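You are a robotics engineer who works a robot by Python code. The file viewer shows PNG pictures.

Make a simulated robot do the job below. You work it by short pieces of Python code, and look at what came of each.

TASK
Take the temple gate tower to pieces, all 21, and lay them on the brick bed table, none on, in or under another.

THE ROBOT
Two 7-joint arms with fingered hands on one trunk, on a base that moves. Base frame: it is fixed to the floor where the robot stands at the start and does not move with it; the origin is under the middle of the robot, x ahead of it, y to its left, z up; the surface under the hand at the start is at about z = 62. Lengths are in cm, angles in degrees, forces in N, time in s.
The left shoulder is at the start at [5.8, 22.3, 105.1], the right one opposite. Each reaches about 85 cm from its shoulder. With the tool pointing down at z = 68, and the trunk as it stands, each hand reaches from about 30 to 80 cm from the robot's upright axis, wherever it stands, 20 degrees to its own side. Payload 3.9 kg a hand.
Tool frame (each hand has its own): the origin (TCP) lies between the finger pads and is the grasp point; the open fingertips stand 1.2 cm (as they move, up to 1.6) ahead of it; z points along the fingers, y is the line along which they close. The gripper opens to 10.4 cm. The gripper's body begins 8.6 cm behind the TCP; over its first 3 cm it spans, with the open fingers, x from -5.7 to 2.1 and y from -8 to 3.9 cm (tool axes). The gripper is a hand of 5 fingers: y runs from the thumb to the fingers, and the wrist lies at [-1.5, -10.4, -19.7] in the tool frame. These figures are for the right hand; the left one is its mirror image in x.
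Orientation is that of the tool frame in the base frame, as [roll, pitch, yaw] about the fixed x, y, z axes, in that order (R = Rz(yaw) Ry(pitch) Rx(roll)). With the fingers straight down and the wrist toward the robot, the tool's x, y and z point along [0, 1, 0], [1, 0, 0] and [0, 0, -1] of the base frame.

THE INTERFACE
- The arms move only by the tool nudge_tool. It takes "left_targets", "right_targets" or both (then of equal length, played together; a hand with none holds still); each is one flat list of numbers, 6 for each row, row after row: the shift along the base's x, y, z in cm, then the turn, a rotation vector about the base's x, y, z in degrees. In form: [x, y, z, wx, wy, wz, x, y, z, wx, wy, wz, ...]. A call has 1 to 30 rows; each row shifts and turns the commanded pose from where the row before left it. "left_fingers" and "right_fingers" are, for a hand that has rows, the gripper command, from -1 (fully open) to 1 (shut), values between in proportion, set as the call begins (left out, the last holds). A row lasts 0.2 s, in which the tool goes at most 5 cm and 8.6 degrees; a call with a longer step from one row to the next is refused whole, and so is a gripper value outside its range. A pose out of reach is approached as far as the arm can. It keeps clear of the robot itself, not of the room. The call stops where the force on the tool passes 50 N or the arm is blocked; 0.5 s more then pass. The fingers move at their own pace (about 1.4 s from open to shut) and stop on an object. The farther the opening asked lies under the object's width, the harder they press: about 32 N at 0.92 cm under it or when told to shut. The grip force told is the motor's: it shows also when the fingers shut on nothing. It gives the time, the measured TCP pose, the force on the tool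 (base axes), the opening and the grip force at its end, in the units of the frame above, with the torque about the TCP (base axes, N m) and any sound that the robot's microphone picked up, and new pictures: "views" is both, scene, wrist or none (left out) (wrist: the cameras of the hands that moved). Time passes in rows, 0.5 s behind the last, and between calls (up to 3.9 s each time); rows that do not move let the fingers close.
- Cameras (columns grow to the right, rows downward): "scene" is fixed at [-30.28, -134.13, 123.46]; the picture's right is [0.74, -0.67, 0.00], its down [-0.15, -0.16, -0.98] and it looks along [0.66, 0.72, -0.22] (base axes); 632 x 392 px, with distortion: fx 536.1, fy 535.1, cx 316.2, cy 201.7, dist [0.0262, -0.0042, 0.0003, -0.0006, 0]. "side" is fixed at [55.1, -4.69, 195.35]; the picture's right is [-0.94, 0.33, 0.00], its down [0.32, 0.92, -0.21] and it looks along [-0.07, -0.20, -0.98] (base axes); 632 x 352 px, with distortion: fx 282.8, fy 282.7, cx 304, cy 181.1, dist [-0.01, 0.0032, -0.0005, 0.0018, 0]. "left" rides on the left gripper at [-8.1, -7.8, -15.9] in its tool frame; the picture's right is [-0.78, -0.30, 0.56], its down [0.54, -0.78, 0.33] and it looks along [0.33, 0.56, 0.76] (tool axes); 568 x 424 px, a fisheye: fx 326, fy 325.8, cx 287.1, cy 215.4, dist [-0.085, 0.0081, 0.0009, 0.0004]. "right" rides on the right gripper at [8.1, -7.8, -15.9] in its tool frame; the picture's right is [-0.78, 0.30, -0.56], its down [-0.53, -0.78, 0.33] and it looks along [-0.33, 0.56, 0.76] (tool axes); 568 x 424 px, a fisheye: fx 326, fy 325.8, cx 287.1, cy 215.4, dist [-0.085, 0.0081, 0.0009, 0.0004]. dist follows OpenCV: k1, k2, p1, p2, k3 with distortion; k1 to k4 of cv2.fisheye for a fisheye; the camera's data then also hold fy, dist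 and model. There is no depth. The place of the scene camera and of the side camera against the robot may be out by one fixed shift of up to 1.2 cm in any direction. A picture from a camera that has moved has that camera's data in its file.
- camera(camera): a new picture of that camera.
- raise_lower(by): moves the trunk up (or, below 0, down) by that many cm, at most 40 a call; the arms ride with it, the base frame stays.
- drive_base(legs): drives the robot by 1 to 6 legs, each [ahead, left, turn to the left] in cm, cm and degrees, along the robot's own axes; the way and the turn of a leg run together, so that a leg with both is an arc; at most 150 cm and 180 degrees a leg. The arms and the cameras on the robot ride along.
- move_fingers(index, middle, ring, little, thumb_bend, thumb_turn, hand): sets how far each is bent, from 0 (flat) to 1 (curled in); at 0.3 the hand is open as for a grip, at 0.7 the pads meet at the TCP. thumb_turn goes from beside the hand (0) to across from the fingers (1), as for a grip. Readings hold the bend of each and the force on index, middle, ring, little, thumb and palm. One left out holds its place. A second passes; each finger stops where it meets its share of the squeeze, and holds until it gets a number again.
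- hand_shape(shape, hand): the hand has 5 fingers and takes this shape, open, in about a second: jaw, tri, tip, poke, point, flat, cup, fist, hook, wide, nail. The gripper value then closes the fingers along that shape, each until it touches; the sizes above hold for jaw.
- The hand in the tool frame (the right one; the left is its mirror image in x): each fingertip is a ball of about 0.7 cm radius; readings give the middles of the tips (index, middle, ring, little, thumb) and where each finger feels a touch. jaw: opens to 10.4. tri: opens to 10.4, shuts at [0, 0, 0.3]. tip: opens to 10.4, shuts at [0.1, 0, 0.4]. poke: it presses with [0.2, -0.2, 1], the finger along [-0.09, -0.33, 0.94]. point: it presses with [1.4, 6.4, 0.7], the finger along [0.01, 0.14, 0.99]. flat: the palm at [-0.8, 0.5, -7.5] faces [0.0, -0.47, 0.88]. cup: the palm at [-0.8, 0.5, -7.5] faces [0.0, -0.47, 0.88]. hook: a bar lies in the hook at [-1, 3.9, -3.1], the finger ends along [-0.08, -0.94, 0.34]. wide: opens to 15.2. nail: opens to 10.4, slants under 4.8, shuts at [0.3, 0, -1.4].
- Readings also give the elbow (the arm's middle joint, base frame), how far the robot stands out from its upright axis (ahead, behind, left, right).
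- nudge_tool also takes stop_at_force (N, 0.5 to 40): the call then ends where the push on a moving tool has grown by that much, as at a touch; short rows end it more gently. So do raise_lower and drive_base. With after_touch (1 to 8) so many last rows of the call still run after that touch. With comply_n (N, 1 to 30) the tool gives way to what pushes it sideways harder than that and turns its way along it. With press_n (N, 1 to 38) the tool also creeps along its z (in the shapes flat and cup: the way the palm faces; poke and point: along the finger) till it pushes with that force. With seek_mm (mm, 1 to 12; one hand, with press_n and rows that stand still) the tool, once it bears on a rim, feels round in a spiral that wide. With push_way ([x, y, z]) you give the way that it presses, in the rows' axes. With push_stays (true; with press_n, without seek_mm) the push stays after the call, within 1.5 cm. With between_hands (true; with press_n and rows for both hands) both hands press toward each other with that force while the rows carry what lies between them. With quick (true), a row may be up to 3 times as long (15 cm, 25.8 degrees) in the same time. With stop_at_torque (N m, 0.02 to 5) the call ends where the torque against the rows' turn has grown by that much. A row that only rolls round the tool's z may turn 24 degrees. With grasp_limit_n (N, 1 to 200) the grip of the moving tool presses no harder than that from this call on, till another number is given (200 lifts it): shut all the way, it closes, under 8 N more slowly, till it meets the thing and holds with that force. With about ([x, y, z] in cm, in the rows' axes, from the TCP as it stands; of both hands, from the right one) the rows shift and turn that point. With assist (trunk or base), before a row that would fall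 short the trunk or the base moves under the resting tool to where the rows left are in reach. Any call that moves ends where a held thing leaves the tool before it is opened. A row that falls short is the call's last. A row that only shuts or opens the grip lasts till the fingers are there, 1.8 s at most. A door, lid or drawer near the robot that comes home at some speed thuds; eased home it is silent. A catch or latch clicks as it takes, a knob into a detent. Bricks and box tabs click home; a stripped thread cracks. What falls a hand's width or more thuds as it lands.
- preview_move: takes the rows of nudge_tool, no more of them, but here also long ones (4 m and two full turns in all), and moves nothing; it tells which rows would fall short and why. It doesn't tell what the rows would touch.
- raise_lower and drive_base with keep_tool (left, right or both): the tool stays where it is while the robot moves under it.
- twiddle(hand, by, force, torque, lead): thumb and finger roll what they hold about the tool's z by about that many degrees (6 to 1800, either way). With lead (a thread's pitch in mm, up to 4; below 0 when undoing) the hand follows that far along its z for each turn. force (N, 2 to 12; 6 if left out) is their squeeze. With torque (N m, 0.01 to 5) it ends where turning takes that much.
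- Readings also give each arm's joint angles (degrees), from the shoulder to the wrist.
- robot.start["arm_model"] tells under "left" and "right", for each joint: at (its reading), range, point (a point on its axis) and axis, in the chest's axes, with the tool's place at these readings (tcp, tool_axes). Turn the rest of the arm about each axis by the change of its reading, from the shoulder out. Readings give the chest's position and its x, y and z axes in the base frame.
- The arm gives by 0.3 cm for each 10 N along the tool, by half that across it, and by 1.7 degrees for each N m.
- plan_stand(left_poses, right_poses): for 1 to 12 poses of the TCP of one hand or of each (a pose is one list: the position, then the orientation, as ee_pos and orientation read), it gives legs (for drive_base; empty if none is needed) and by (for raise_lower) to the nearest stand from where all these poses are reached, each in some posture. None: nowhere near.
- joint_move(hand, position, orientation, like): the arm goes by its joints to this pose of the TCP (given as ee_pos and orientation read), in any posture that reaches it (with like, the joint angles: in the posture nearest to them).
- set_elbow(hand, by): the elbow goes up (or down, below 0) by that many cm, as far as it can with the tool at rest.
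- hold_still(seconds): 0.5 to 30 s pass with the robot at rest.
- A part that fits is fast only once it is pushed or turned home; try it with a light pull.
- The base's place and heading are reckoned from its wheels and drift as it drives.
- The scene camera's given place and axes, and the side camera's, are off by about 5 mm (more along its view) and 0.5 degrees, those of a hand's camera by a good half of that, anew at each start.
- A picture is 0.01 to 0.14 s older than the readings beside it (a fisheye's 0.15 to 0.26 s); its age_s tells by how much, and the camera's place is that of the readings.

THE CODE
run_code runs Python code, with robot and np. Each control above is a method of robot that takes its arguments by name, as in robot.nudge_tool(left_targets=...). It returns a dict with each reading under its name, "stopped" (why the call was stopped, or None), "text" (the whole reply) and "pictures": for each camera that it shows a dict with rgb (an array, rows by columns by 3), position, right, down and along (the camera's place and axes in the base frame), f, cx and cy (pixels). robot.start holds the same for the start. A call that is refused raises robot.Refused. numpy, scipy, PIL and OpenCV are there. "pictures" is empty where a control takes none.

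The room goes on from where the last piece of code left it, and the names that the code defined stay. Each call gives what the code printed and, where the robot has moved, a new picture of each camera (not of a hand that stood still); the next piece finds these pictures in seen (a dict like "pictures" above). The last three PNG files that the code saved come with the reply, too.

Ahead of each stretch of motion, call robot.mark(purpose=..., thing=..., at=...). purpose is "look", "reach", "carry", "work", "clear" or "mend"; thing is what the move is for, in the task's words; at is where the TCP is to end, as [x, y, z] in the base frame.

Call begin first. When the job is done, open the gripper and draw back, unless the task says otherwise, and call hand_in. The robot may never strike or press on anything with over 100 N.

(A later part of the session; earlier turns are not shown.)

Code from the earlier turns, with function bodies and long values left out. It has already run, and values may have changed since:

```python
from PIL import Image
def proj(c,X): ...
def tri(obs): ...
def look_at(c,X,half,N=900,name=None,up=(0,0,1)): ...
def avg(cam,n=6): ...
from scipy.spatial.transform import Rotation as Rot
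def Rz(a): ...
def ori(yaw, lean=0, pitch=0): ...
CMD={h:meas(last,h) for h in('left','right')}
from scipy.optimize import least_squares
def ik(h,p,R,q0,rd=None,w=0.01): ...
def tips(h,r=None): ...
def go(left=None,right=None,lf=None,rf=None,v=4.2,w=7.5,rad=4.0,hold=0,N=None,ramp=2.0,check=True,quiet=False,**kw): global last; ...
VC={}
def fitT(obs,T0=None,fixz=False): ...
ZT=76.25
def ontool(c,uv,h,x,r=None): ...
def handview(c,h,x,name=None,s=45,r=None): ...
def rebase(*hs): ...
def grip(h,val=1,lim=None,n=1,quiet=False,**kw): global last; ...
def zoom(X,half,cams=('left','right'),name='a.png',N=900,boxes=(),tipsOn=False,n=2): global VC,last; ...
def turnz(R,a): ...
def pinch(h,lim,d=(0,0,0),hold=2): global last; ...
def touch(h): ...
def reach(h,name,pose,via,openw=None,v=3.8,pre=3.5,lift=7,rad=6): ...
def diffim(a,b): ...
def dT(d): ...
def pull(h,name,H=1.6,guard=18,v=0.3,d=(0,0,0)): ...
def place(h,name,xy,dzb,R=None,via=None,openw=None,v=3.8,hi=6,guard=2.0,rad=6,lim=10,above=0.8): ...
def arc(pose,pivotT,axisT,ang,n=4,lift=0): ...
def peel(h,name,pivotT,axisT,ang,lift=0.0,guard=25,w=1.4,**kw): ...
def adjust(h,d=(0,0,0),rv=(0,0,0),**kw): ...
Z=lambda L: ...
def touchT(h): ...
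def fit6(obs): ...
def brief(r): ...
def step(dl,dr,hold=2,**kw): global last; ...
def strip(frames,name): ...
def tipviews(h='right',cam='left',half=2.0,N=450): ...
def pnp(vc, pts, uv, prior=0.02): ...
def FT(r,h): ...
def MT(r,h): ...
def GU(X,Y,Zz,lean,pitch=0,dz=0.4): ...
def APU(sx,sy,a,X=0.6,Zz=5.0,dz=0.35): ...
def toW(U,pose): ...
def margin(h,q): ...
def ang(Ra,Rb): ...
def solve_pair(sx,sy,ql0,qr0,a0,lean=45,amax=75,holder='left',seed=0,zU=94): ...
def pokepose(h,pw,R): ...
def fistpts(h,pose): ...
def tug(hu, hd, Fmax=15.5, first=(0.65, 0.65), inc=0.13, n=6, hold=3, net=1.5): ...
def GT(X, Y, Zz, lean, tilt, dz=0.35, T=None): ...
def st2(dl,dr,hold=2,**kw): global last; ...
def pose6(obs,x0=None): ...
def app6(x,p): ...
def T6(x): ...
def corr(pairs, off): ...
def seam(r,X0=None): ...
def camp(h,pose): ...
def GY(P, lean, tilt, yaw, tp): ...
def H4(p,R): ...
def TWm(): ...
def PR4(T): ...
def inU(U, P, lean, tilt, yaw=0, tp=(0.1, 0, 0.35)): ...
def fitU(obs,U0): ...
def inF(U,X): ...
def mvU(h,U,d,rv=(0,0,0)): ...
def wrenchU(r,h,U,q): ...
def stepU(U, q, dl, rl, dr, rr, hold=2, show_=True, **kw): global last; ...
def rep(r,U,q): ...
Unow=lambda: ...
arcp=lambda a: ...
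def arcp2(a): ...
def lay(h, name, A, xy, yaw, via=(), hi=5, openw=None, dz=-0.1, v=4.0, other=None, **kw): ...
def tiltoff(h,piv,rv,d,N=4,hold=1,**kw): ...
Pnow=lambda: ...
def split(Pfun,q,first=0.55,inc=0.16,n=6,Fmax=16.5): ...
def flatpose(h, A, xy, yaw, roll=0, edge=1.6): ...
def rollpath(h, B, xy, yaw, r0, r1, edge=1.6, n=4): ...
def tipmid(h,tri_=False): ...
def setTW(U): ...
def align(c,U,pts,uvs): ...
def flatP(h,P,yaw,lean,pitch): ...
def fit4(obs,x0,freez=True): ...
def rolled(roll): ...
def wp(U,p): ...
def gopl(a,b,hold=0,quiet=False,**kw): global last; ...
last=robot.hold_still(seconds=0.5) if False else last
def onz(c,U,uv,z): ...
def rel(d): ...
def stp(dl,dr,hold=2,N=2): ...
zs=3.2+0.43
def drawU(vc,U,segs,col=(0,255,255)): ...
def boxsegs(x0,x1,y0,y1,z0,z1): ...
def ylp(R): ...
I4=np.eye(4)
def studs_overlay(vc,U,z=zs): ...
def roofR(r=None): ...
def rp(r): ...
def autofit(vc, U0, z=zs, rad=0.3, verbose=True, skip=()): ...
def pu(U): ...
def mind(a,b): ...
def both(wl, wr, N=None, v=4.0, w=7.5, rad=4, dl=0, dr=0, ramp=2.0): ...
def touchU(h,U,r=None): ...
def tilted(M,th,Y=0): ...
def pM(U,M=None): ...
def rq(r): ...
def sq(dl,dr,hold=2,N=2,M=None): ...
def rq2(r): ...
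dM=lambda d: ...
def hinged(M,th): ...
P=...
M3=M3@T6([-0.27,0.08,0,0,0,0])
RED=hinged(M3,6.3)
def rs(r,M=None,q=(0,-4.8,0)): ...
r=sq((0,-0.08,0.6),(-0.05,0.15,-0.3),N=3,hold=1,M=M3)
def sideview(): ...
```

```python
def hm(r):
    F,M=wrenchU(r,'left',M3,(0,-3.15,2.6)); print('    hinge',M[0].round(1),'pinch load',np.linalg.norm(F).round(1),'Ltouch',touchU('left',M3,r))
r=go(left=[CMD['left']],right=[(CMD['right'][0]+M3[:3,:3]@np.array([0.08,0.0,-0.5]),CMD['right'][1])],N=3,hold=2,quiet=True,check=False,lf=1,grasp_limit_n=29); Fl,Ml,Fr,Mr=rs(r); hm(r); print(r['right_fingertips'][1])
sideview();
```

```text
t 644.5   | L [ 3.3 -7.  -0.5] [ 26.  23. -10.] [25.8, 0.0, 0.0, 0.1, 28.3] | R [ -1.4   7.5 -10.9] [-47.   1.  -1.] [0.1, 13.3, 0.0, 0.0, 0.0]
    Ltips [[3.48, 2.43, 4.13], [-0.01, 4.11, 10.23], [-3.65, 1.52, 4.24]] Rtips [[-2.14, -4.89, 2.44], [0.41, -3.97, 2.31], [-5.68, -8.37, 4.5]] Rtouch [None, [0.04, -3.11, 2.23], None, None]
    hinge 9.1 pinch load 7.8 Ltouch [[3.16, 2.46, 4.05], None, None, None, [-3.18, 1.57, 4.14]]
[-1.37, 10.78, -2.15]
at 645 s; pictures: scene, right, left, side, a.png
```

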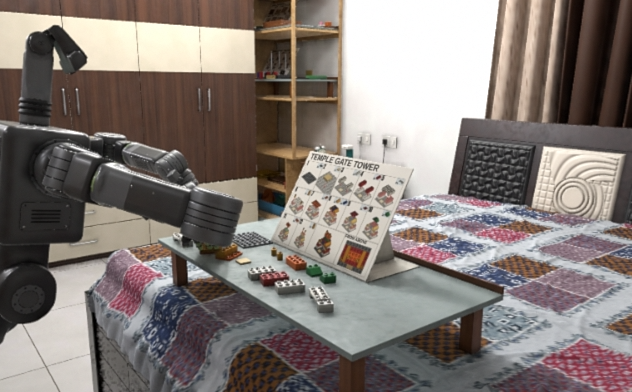

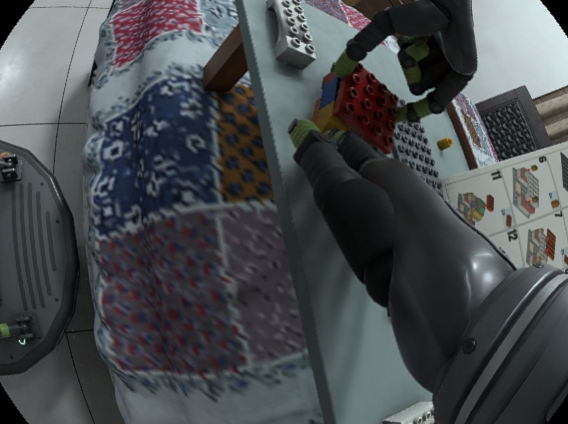

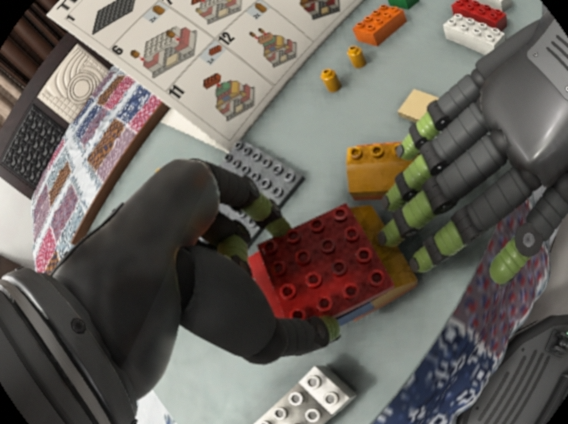

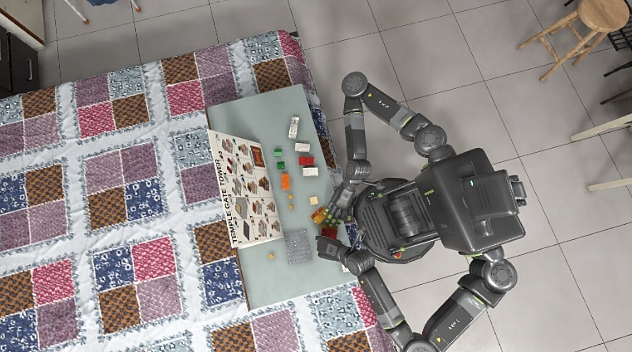

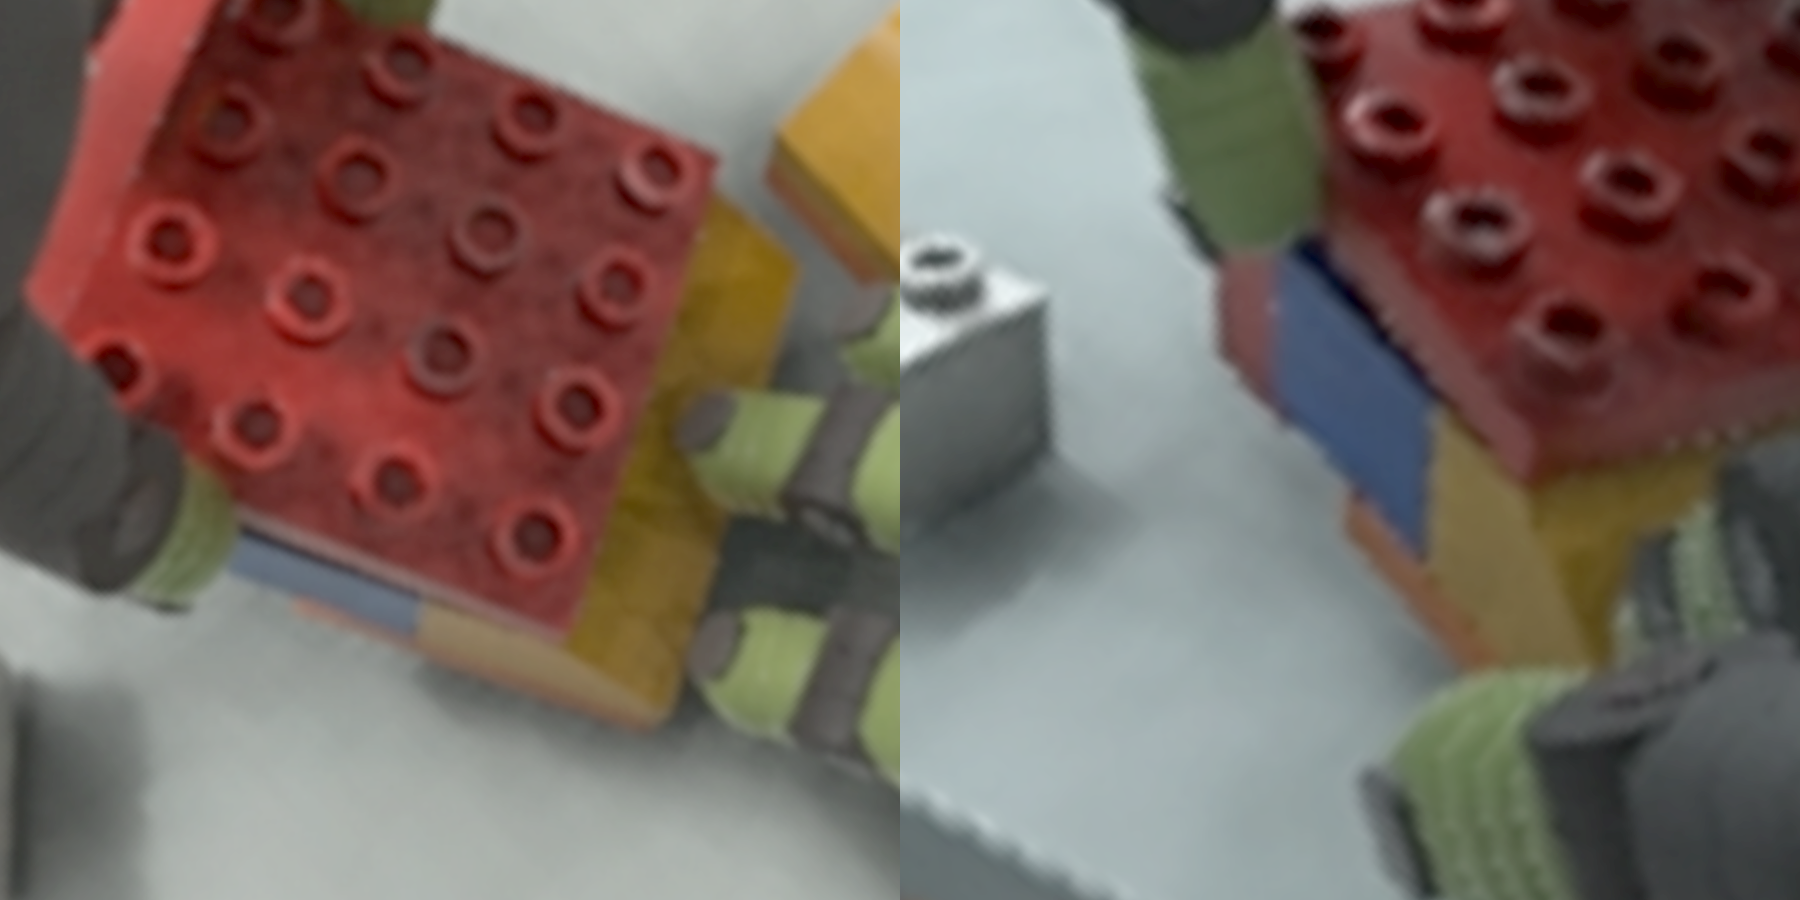

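```python
w,v=sideview()
GL={(.8,2.4):(225,120),(-.8,2.4):(172,238),(-2.4,2.4):(118,367),(2.4,.8):(403,65),(.8,.8):(358,177),(-.8,.8):(310,297),(-2.4,.8):(257,425),(2.4,-.8):(531,117),(.8,-.8):(490,231),(-.8,-.8):(446,352),(-2.4,-.8):(398,482),(2.4,-2.4):(657,168),(.8,-2.4):(620,284),(-.8,-2.4):(580,406),(-2.4,-2.4):(540,537)}
GR={(-2.4,-2.4):(1578,323),(-.8,-2.4):(1724,282),(-2.4,-.8):(1480,215),(-.8,-.8):(1632,178),(-2.4,.8):(1393,118),(-.8,.8):(1541,84),(.8,-.8):(1770,145),(.8,.8):(1675,52),(-2.4,2.4):(1318,28)}
obsL=[(w,(x,y,zs),np.array(uv)) for (x,y),uv in GL.items()]; obsR=[(v,(x,y,zs),np.array(uv)-[900,0]) for (x,y),uv in GR.items()]
oR=[(v,p,np.array(uv)-[900,0]) for p,uv in {(-3.2,1.6,2.56):(1282,250),(-3.2,1.6,.64):(1275,402),(-3.2,-1.6,2.56):(1436,408),(-3.2,-1.6,.64):(1425,565),(-3.2,0,.64):(1348,490),(-3.2,0,0):(1345,535),(-3.2,-3.2,2.56):(1530,492)}.items()]
oL=[(w,p,np.array(uv)) for p,uv in {(-3.2,-1.6,2.56):(420,603),(-3.2,-1.6,.64):(416,636),(-3.2,0,0):(296,612),(-3.2,-4.8,0):(650,728),(-3.2,-4.8,1.15):(668,705),(3.2,-4.8,1.15):(802,265),(-3.2,-3.2,2.56):(567,645)}.items()]
for nm,o in(('redL',obsL),('redR',obsR),('red',obsL+obsR),('lowR',oR),('lowL',oL),('low',oL+oR)):
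    U=fitU(o,M3); print(nm,end=' '); pM(U,M3); globals()['U_'+nm]=U
print(touchU('left',U_red))
```

```text
d [-0.21  1.27  1.03 13.33  1.76  3.82] rms 1.2
redL [-0.21  1.27  1.03] [13.4  1.3  4. ]
  d [ 0.22  1.69  0.89 12.58  0.97  6.75] rms 1.7
redR [0.22 1.69 0.89] [12.6  0.2  6.8]
  d [-0.21  1.17  1.05 11.99  2.86  4.97] rms 8.0
red [-0.21  1.17  1.05] [12.1  2.3  5.2]
  d [ 0.75  2.35 -0.37  3.97  1.16  6.57] rms 2.5
lowR [ 0.75  2.35 -0.37] [4.  0.9 6.6]
  d [ 0.06  0.97  0.31  4.67 -0.8   3.84] rms 3.9
lowL [0.06 0.97 0.31] [ 4.6 -1.   3.8]
  d [0.14 0.88 0.41 3.94 1.95 2.81] rms 10.1
low [0.14 0.88 0.41] [4.  1.8 2.9]
[[3.35, 1.62, 2.86], None, None, None, [-3.04, 1.28, 2.76]]
at 645 s; pictures: a.png
```

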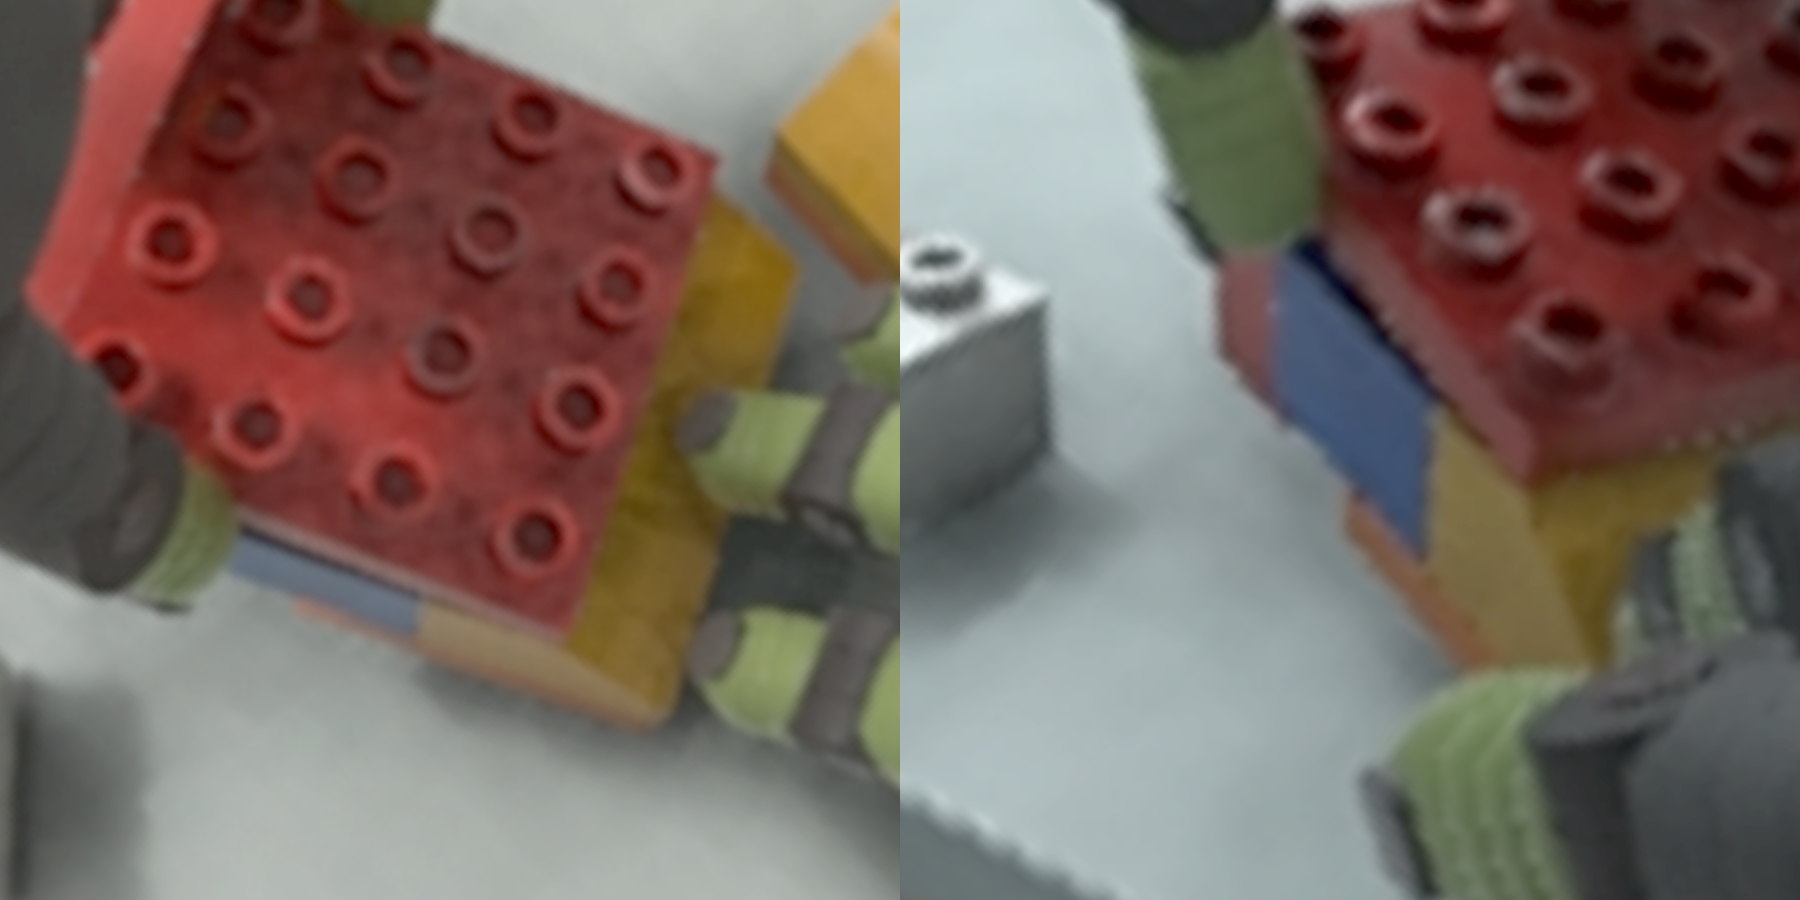

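```python
M3=M3@T6([0.1,0.9,0,0,0,4.0])
for k in range(2):
    r=go(left=[(CMD['left'][0]+M3[:3,:3]@np.array([-0.08,0.18 if k==0 else 0.05,0.4]),CMD['left'][1])],right=[(CMD['right'][0]+M3[:3,:3]@np.array([0.0,0.08,-0.08]),CMD['right'][1])],N=2,hold=1,quiet=True,check=False,lf=1,grasp_limit_n=25); Fl,Ml,Fr,Mr=rs(r); hm(r)
    if r['stopped'] or r.get('heard'): break
sideview();
```

```text
t 645.5   | L [-0.6 -3.8 -1.2] [14.  1.  0.] [26.2, 0.1, 0.0, 0.0, 25.4] | R [ -1.5   6.3 -11.3] [ -9. -12. -11.] [0.0, 11.7, 0.1, 0.0, 0.1]
    Ltips [[3.5, 1.18, 4.58], [0.1, 3.24, 10.79], [-3.61, 1.34, 4.68]] Rtips [[-2.55, -5.65, 2.39], [-0.27, -5.24, 1.79], [-6.33, -8.87, 4.47]] Rtouch [None, [-0.64, -4.36, 1.63], None, None]
    hinge 5.9 pinch load 4.0 Ltouch [[3.14, 1.33, 4.67], None, None, None, [-3.24, 1.26, 4.67]]
STOPPED: stopped in row 3 (left hand): the held thing left the tool; the commanded pose is now the measured one
heard thud
L p [47.38 -3.12 81.42] T [-2.09 15.06  5.17] err [0. 0. 0.] [0. 0. 0.] F [0.4, 0.6, 0.6] M [-0.02, 0.0, 0.01] w 1.31 g 0.0 ff [0.0, 0.0, 0.0, 0.0, 0.0, 0.0]
R p [ 35.91 -15.72  75.8 ] T [-11.88   1.11  -0.45] err [0. 0. 0.] [0. 0. 0.] F [-0.4, 1.4, -0.1] M [0.0, 0.0, 0.01] w 9.6 g 0.0 ff [0.0, 0.0, 0.0, 0.1, 0.1, 0.1]
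t 647.0 thud stopped in row 3 (left hand): the held thing left the tool; the commanded pose is now the measured one | L [-0.  -0.7 -0.6] [ 2.  1. -1.] [0.0, 0.0, 0.0, 0.0, 0.0] | R [ 1.1 -1.   0.1] [-2. -0. 13.] [0.0, 0.0, 0.0, 0.1, 0.1]
    Ltips [[1.39, 1.08, 4.89], [-0.09, 2.89, 9.68], [-1.08, 1.39, 4.89]] Rtips [[-2.57, -5.6, 1.38], [-0.26, -5.02, 1.02], [-6.3, -8.77, 3.61]] Rtouch []
    hinge 0.9 pinch load 0.9 Ltouch []
at 648 s; pictures: scene, right, left, side, a.png
```

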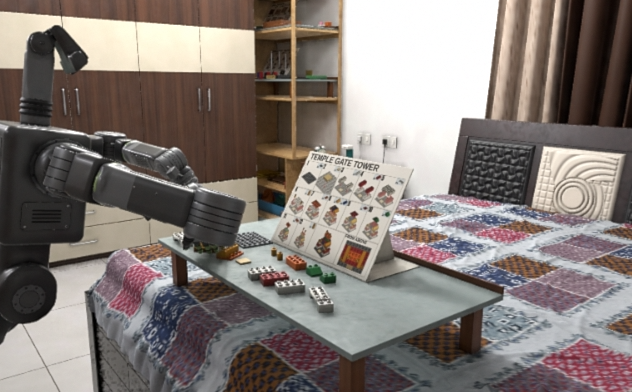

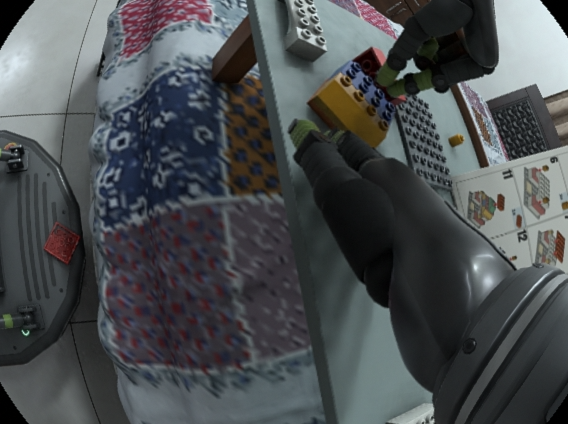

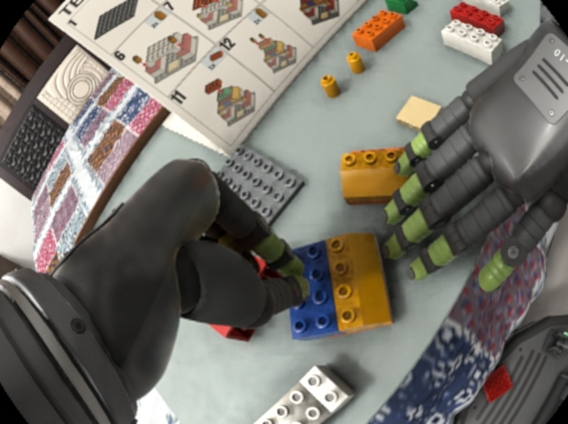

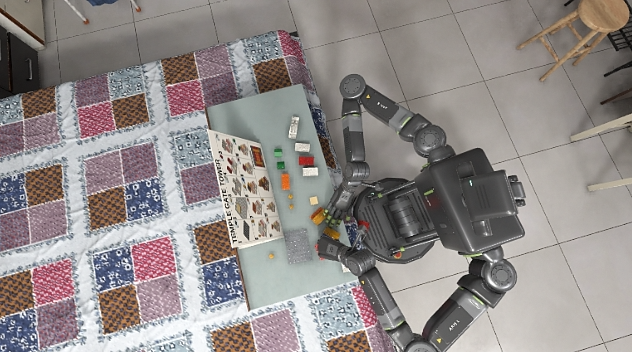

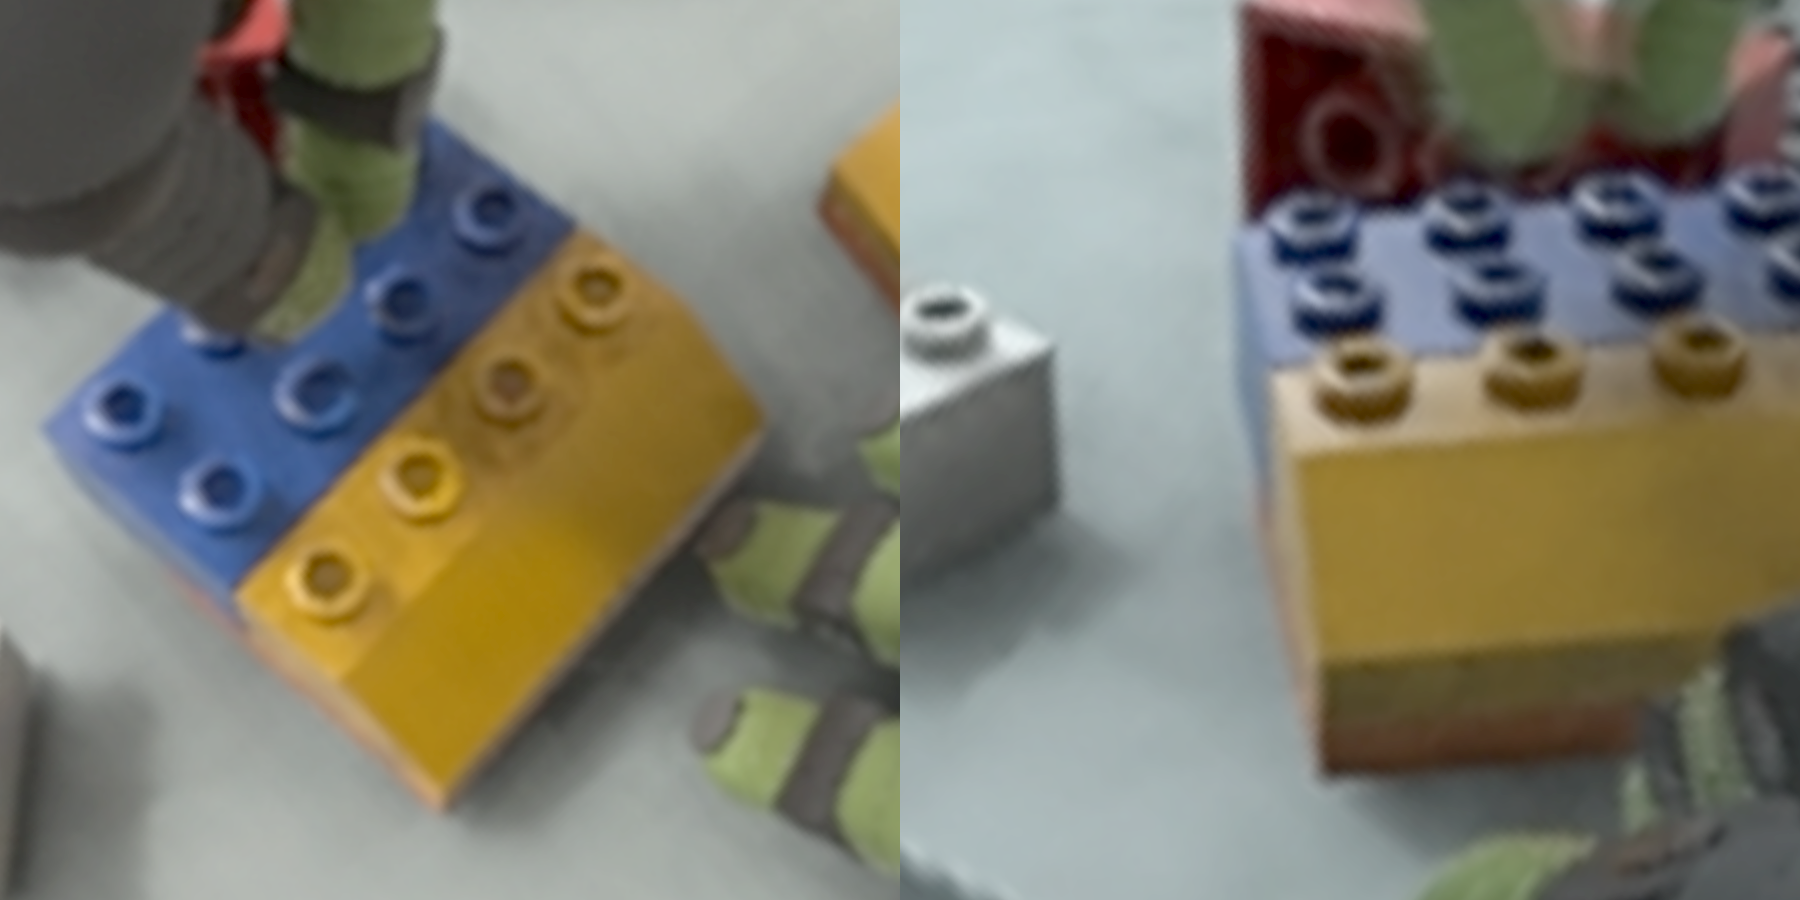

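```python
CR=avg('right',8); CL=avg('left',8); CS=avg('side',12); CC=avg('scene',8)
X=tri([(CR,(62,243)),(CL,(498,383)),(CS,(366,226))]); print(X)
```

```text
(array([20.62, -2.68, 31.04]), [array([-5.4, -5.8]), array([2.4, 2.9]), array([-4.2, -1.3])])
at 648 s; pictures: none, as the robot has not moved
```

```python
X0=np.array([20.6,-2.7,30.0]); VV={}
for k,c in(('right',CR),('left',CL),('side',CS),('scene',CC)):
    VV[k]=look_at(c,X0,14 if k in('right','left') else 25,800,up=(1,0,0) if k!='scene' else (0,0,1))
g=lambda im:np.clip((im/255.)**0.7*255,0,255).astype(np.uint8)
Image.fromarray(np.hstack([g(VV['left']['rgb']),g(VV['right']['rgb'])])).save('a.png')
Image.fromarray(np.hstack([g(VV['side']['rgb']),g(VV['scene']['rgb'])])).save('b.png')
print(CR['position'],CL['position'],CR.get('age_s'),CL.get('age_s'))
print({k:v for k,v in last.items() if k in('trunk travel left (down, up)','stands out','chest position','chest axes')})
print(robot.start['text'][:3000])
```

```text
[ 24.56 -14.82  91.47] [37.34 -2.96 98.16] 0.206 0.235
{'trunk travel left (down, up)': [-17.8, 21.3], 'stands out': [53.4, 42.3, 42.4, 57.5], 'chest position': [1.88, -0.16, 105.88], 'chest axes': [[0.9865, 0.0003, -0.1636], [-0.0001, 1.0, 0.0009], [0.1636, -0.0009, 0.9865]]}
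t: 0.0
left_ee_pos: [56.29, 18.31, 107.95]
left_orientation: [-179.9, -0.1, 90.1]
left_wrist_force: [-0.4, 0.0, -0.1]
left_moment: [0.02, 0.03, 0.03]
left_grip_width: 10.36
left_gripper_force: 0.0
left_shape: jaw
left_bend: [0.3, 0.3, 0.3, 0.3, 0.3, 0.97]
left_finger forces: [0.0, 0.0, 0.0, 0.1, 0.1, 0.1]
left_fingertips: [[-0.63, 5.77, 0.35], [1.11, 5.94, 0.46], [2.78, 5.98, 0.01], [4.28, 5.71, -1.9], [0.0, -5.86, 0.18]]
left_joint angles: [96.8, 28.7, -40.1, 94.1, 53.9, -115.4, 41.4]
left_elbow: [34.98, 36.88, 105.14]
right_ee_pos: [54.9, -30.71, 113.78]
right_orientation: [-179.9, 0.1, 90.0]
right_wrist_force: [0.6, 0.2, -0.2]
right_moment: [-0.02, 0.01, 0.03]
right_grip_width: 10.36
right_gripper_force: 0.0
right_shape: jaw
right_bend: [0.3, 0.3, 0.3, 0.3, 0.3, 0.97]
right_finger forces: [0.1, 0.1, 0.0, 0.0, 0.0, 0.1]
right_fingertips: [[0.61, 5.79, 0.32], [-1.09, 5.91, 0.37], [-2.79, 5.82, 0.02], [-4.27, 5.65, -1.91], [-0.04, -5.88, 0.24]]
right_joint angles: [111.4, 47.1, -51.1, 86.2, -109.0, 107.8, -149.8]
right_elbow: [28.39, -45.37, 111.25]
trunk travel left (down, up): [-17.5, 21.6]
robot x, y, heading: [-0.1, -0.04, -0.1]
stands out: [63.9, 42.3, 44.8, 53.2]
chest position: [2.09, -0.07, 105.71]
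chest axes: [[0.9856, 0.0001, -0.169], [0.0, 1.0, 0.0006], [0.169, -0.0006, 0.9856]]
at 648 s; pictures: a.png, b.png
```

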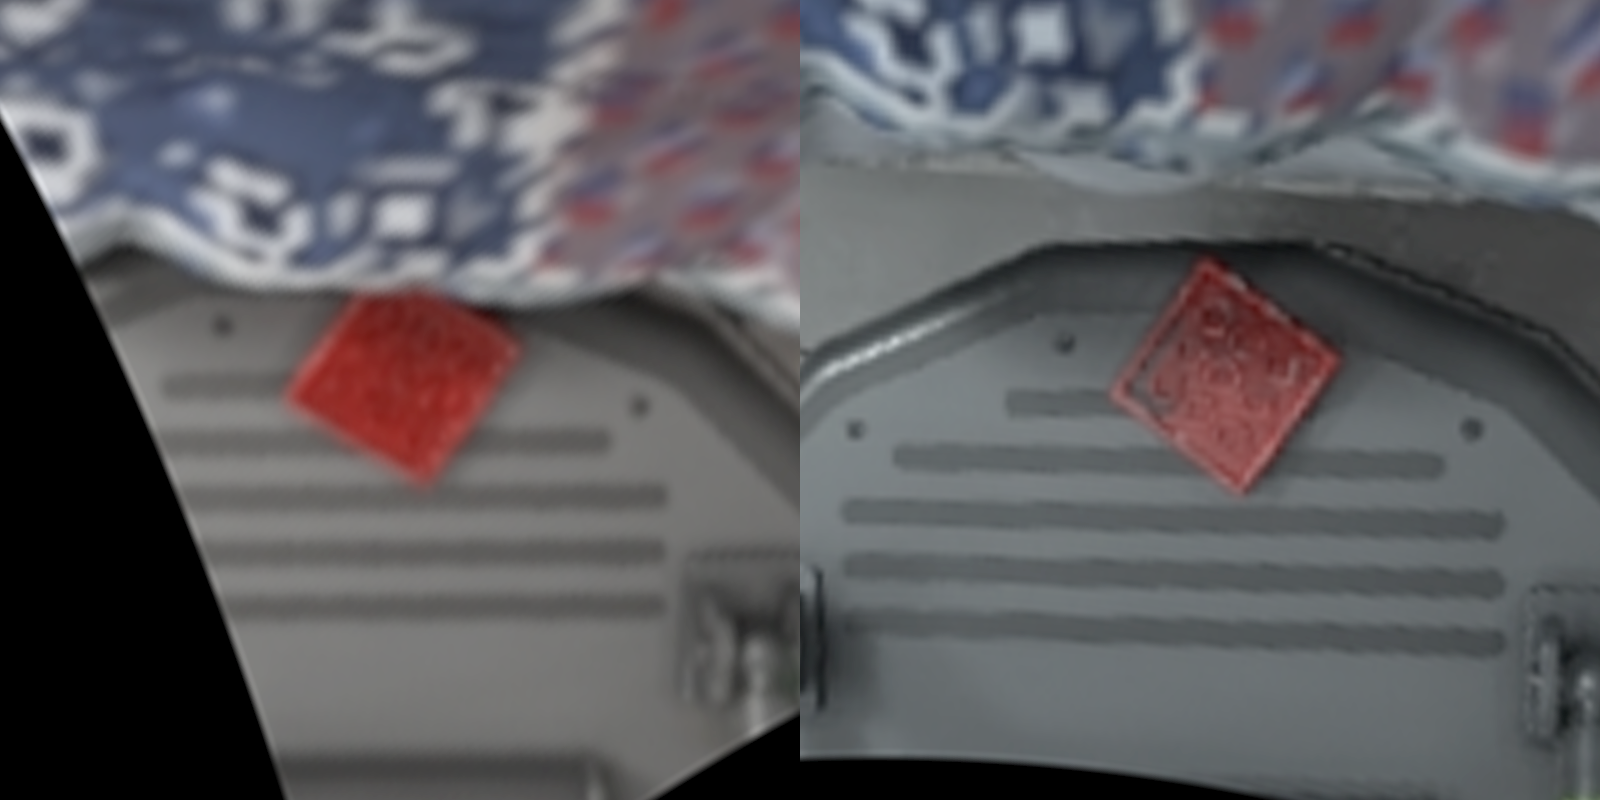

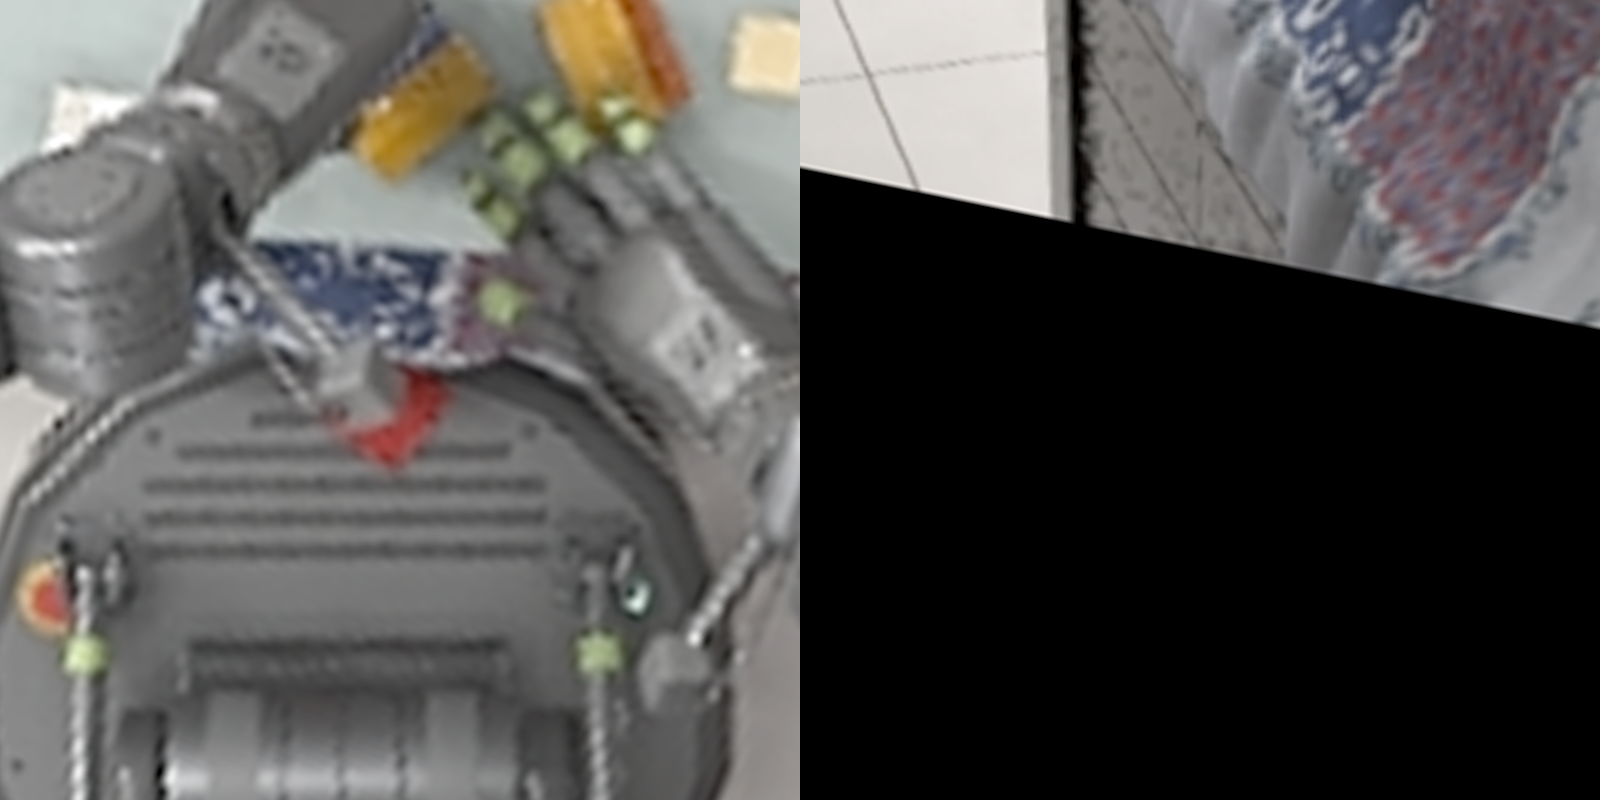

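```python
vr,vl=VV['right'],VV['left']
oR=[(vr,p,np.array(uv)-[800,0]) for p,uv in {(3.2,3.2,0):(1207,256),(-3.2,3.2,0):(1110,393),(-3.2,-3.2,0):(1243,495),(3.2,-3.2,0):(1343,358)}.items()]
oL=[(vl,p,np.array(uv)) for p,uv in {(-3.2,3.2,0):(286,398),(-3.2,-3.2,0):(428,492),(3.2,-3.2,0):(524,348)}.items()]
def fitF(obs,x0):
    f=lambda x:np.concatenate([proj(c,x[:3]+Rz(x[3])@np.array(p,float))[0]-uv for c,p,uv in obs])
    s=least_squares(f,np.array(x0,float)); print(s.x.round(2),np.sqrt(np.mean(s.fun**2)).round(1)); return s.x
fitF(oR,(20,-2,24,-35)); fitF(oL,(20,-2,24,-35)); xr=fitF(oR+oL,(20,-2,24,-35))
def eul(R): return [float(x) for x in Rot.from_matrix(R).as_euler('xyz',degrees=True)]
for h in('left','right'):
    for yw in(-35,55,-125,145):
        for z in(24,30):
            try:
                r_=robot.plan_stand(**{h+'_poses':[[float(xr[0]),float(xr[1]),z]+eul(ori(yw))]}); print(h,yw,z,r_['text'][:200].replace('\n',' | '))
            except Exception as e: print(h,yw,z,'ERR',e)
```

```text
[ 21.2   -2.74  25.28 -36.14] 0.4
[ 20.63  -2.86  26.23 -33.12] 1.5
[ 21.15  -3.03  27.38 -35.24] 5.3
left -35 24 legs: [[-7.5, -15.0, 0.0]] | by: -10.0
left -35 30 legs: [] | by: -10.0
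left 55 24 legs: [[-7.5, -30.0, 0.0]] | by: -10.0
left 55 30 legs: [[0.0, -7.5, 0.0]] | by: -10.0
left -125 24 legs: [[-7.5, -7.5, 0.0], [0.0, 0.0, -30.0]] | by: -10.0
left -125 30 legs: [] | by: -10.0
left 145 24 legs: [[-7.5, -7.5, 0.0], [0.0, 0.0, -60.0]] | by: -10.0
left 145 30 legs: [[0.0, -15.0, 0.0]] | by: -10.0
right -35 24 legs: [[0.0, 15.0, 0.0]] | by: -10.0
right -35 30 legs: [] | by: -10.0
right 55 24 legs: [] | by: -10.0
right 55 30 legs: [] | by: -10.0
right -125 24 legs: [[0.0, 22.5, 0.0], [0.0, 0.0, 15.0]] | by: -10.0
right -125 30 legs: [[0.0, 7.5, 0.0]] | by: -10.0
right 145 24 legs: [[0.0, 0.0, 30.0]] | by: -10.0
right 145 30 legs: [] | by: -10.0
at 648 s; pictures: scene, side
```

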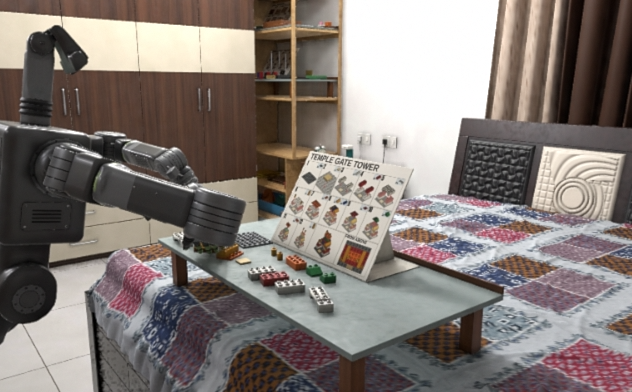

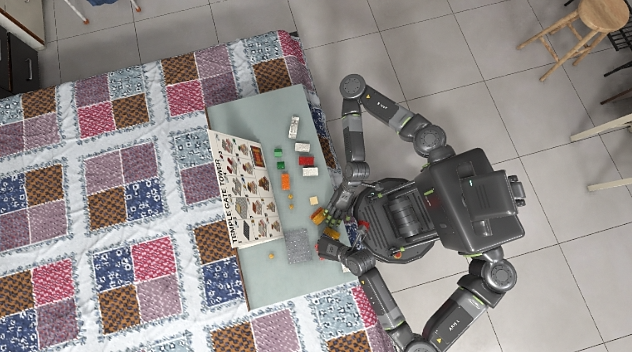

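```python
zoom(wp(M3,(0.5,-1.5,1.5)),10,cams=('left','right'),name='a.png',N=900,n=4)
zoom((47,-6,ZT),16,cams=('side',),name='b.png',N=900,n=10)
```

```text
at 648 s; pictures: a.png, b.png
```

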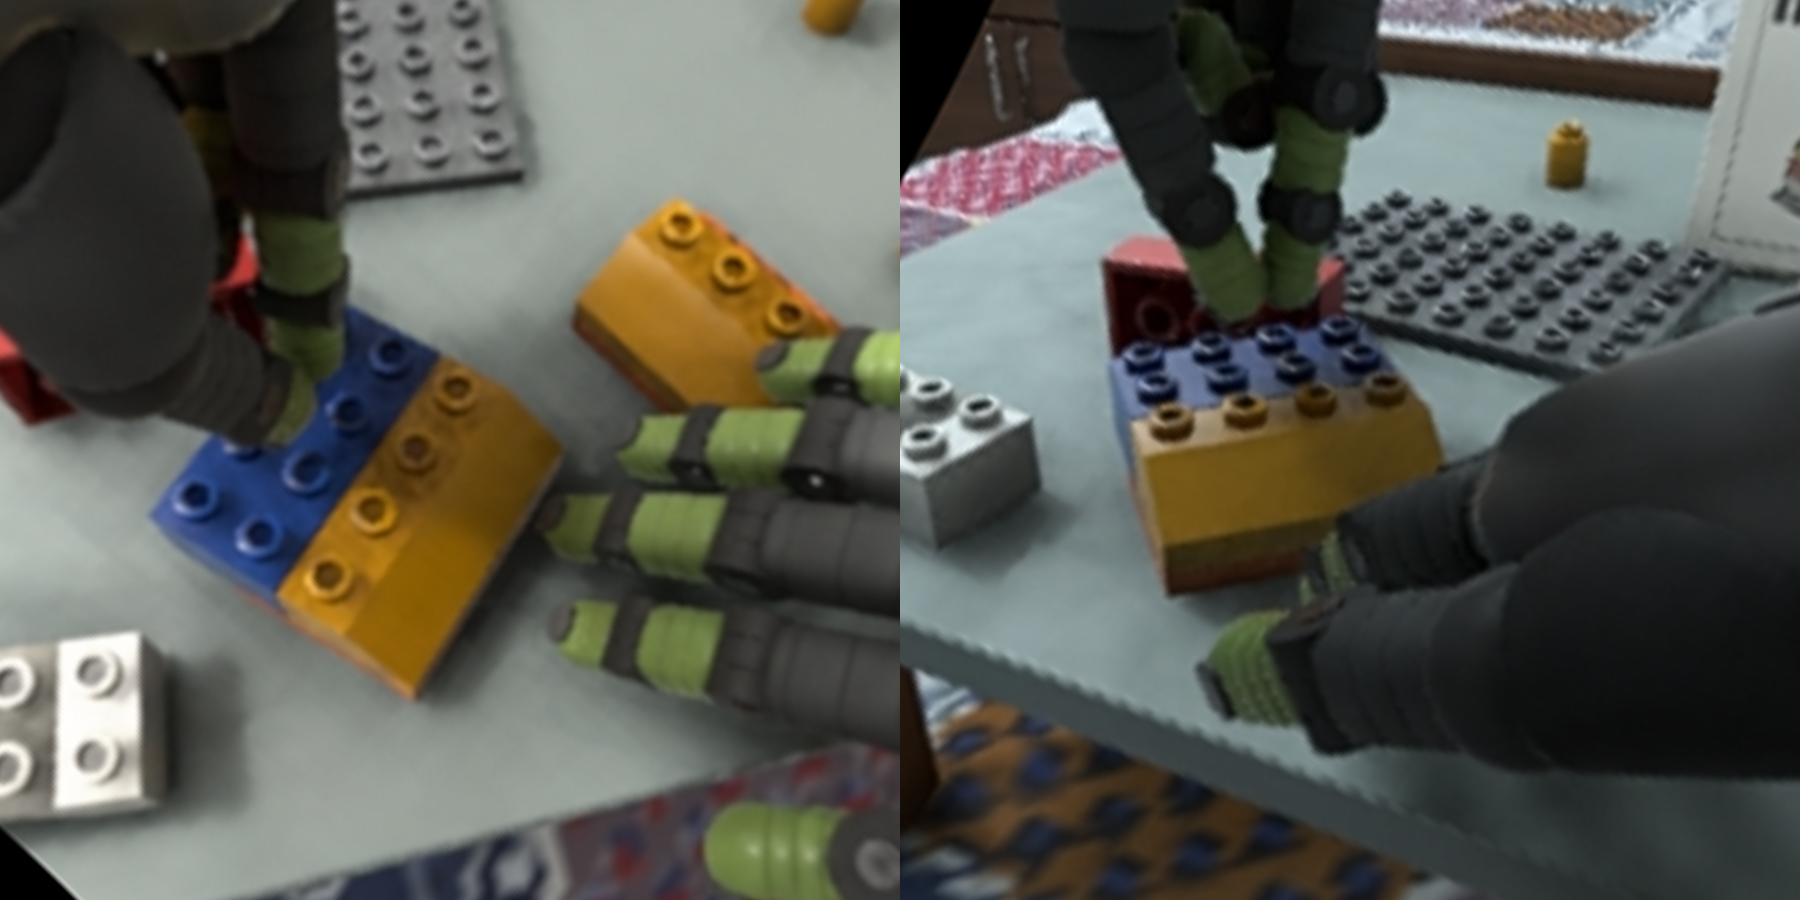

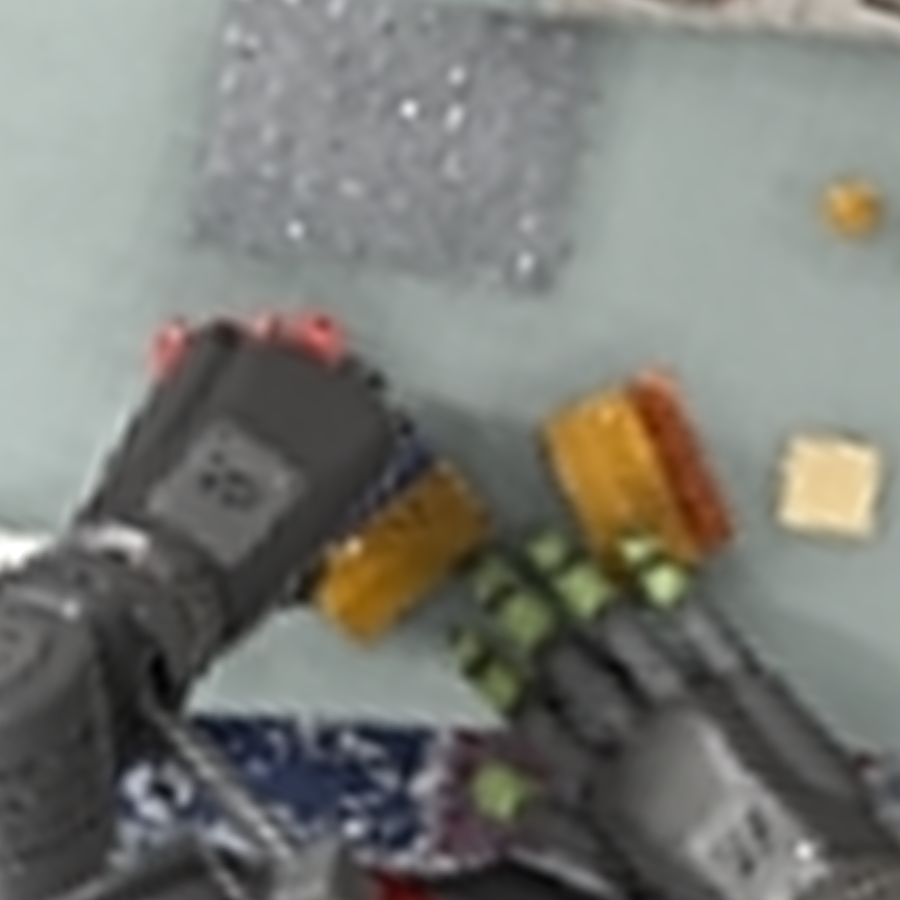

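```python
cr,cl=VC['right'],VC['left']; z2=2.99
GL={(-2.4,-2.4):(327,577),(-.8,-2.4):(374,510),(.8,-2.4):(417,450),(2.4,-2.4):(458,390),(-2.4,-.8):(258,536),(-.8,-.8):(305,471),(.8,-.8):(346,411),(2.4,-.8):(389,355),(-2.4,.8):(196,498)}
GR={(-2.4,-2.4):(1172,415),(-.8,-2.4):(1246,405),(.8,-2.4):(1316,393),(2.4,-2.4):(1386,382),(-2.4,-.8):(1156,382),(-.8,-.8):(1226,370),(.8,-.8):(1295,362),(2.4,-.8):(1360,351),(-2.4,.8):(1142,352),(-.8,.8):(1211,342),(.8,.8):(1274,333),(2.4,.8):(1338,325)}
oL=[(cl,(x,y,z2),np.array(uv)) for (x,y),uv in GL.items()]+[(cl,(-3.2,-4.8,0),np.array([416,701]))]
oR=[(cr,(x,y,z2),np.array(uv)-[900,0]) for (x,y),uv in GR.items()]+[(cr,(-3.2,-4.8,0),np.array([271,596]))]
fit4(oL,(46,-2,-48,0)); fit4(oR,(46,-2,-48,0)); M4=fit4(oL+oR,(46,-2,-48,0),False)
ou=[(cl,(2.4,2.4,z2),np.array([680,225])),(cl,(.8,2.4,z2),np.array([733,270])),(cl,(-.8,2.4,z2),np.array([789,316])),(cl,(3.2,4.8,0),np.array([574,325])),(cl,(3.2,4.8,1.15),np.array([580,297]))]
UL=fit4(ou,(47.5,-16,29,0),False)
print('brick corners',[inF(M4,onz(cr,I4,uv,ZT+3.2))[0].round(1) for uv in[(203,258),(225,237),(443,262)]])
print(inF(M4,tips('right')).round(2).tolist(),inF(M4,tips('left')).round(2).tolist())
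PG=inU(M4,(0,0.7,1.9),10,0,0,tp=(0,0,0.33)); print(ylp(PG[1]))
for yw,ln,pt in[(42,0,-10),(42,0,-15),(35,0,-15),(35,0,-20)]:
    P=flatP('right',wp(M4,(0,-2.6,2.4)),yw,ln,pt); q,e=ik('right',*P,last['right_joint angles'])
    print(yw,ln,pt,q.round(),round(e,2),round(np.linalg.norm(camp('left',PG)-camp('right',P)),1))
```

```text
fit [ 47.    -2.65 -48.44   0.05] rms 1.8
  fit [ 47.51  -2.66 -47.89  -0.27] rms 1.3
  fit [ 47.08  -2.77 -48.53   0.  ] rms 4.7
  fit [ 47.97 -15.52  21.51   0.  ] rms 3.0
brick corners [array([-2.3,  6.3,  3.2]), array([-1.5,  7.6,  3.2]), array([3.6, 3.9, 3.2])]
[[-0.12, -7.48, 1.38], [1.91, -6.25, 1.02], [4.07, -6.73, 1.58], [6.49, -8.62, 3.14], [-2.75, -11.61, 3.61]] [[1.68, 0.07, 4.89], [-0.27, 1.36, 9.68], [-0.99, 3.04, 10.18], [-1.34, 4.14, 10.76], [-0.77, -0.37, 4.89]]
[-48.5  10.   -0. ]
42 0 -10 [  83.   51.  -85.  135. -121.   72. -135.] 0.01 14.0
42 0 -15 [  87.   47.  -85.  132. -114.   76. -136.] 0.01 12.5
35 0 -15 [  86.   45.  -85.  134. -117.   80. -126.] 0.02 11.6
35 0 -20 [  89.   42.  -85.  130. -110.   83. -127.] 0.02 10.2
at 648 s; pictures: none, as the robot has not moved
```

```python
for nm,c,uv,z in[('arch top rear corner L',cl,(141,632),1.92),('arch top front corner L',cl,(143,805),1.92),('arch bottom R',cr,(141,487),0),('arch bottom front R',cr,(36,548),0),('arch top R',cr,(130,420),1.92)]:
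    X=onz(c,I4,uv,ZT+z); print(nm,X.round(2),inF(M4,X)[0].round(2))
```

```text
arch top rear corner L [43.98  1.47 78.17] [-5.23  0.48  1.92]
arch top front corner L [40.7   2.02 78.17] [-7.82 -1.61  1.92]
arch bottom R [44.1   1.26 76.25] [-5.    0.43  0.  ]
arch bottom front R [41.13  1.89 76.25] [-7.44 -1.37  0.  ]
arch top R [43.91  1.13 78.17] [-5.03  0.21  1.92]
at 648 s; pictures: none, as the robot has not moved
```

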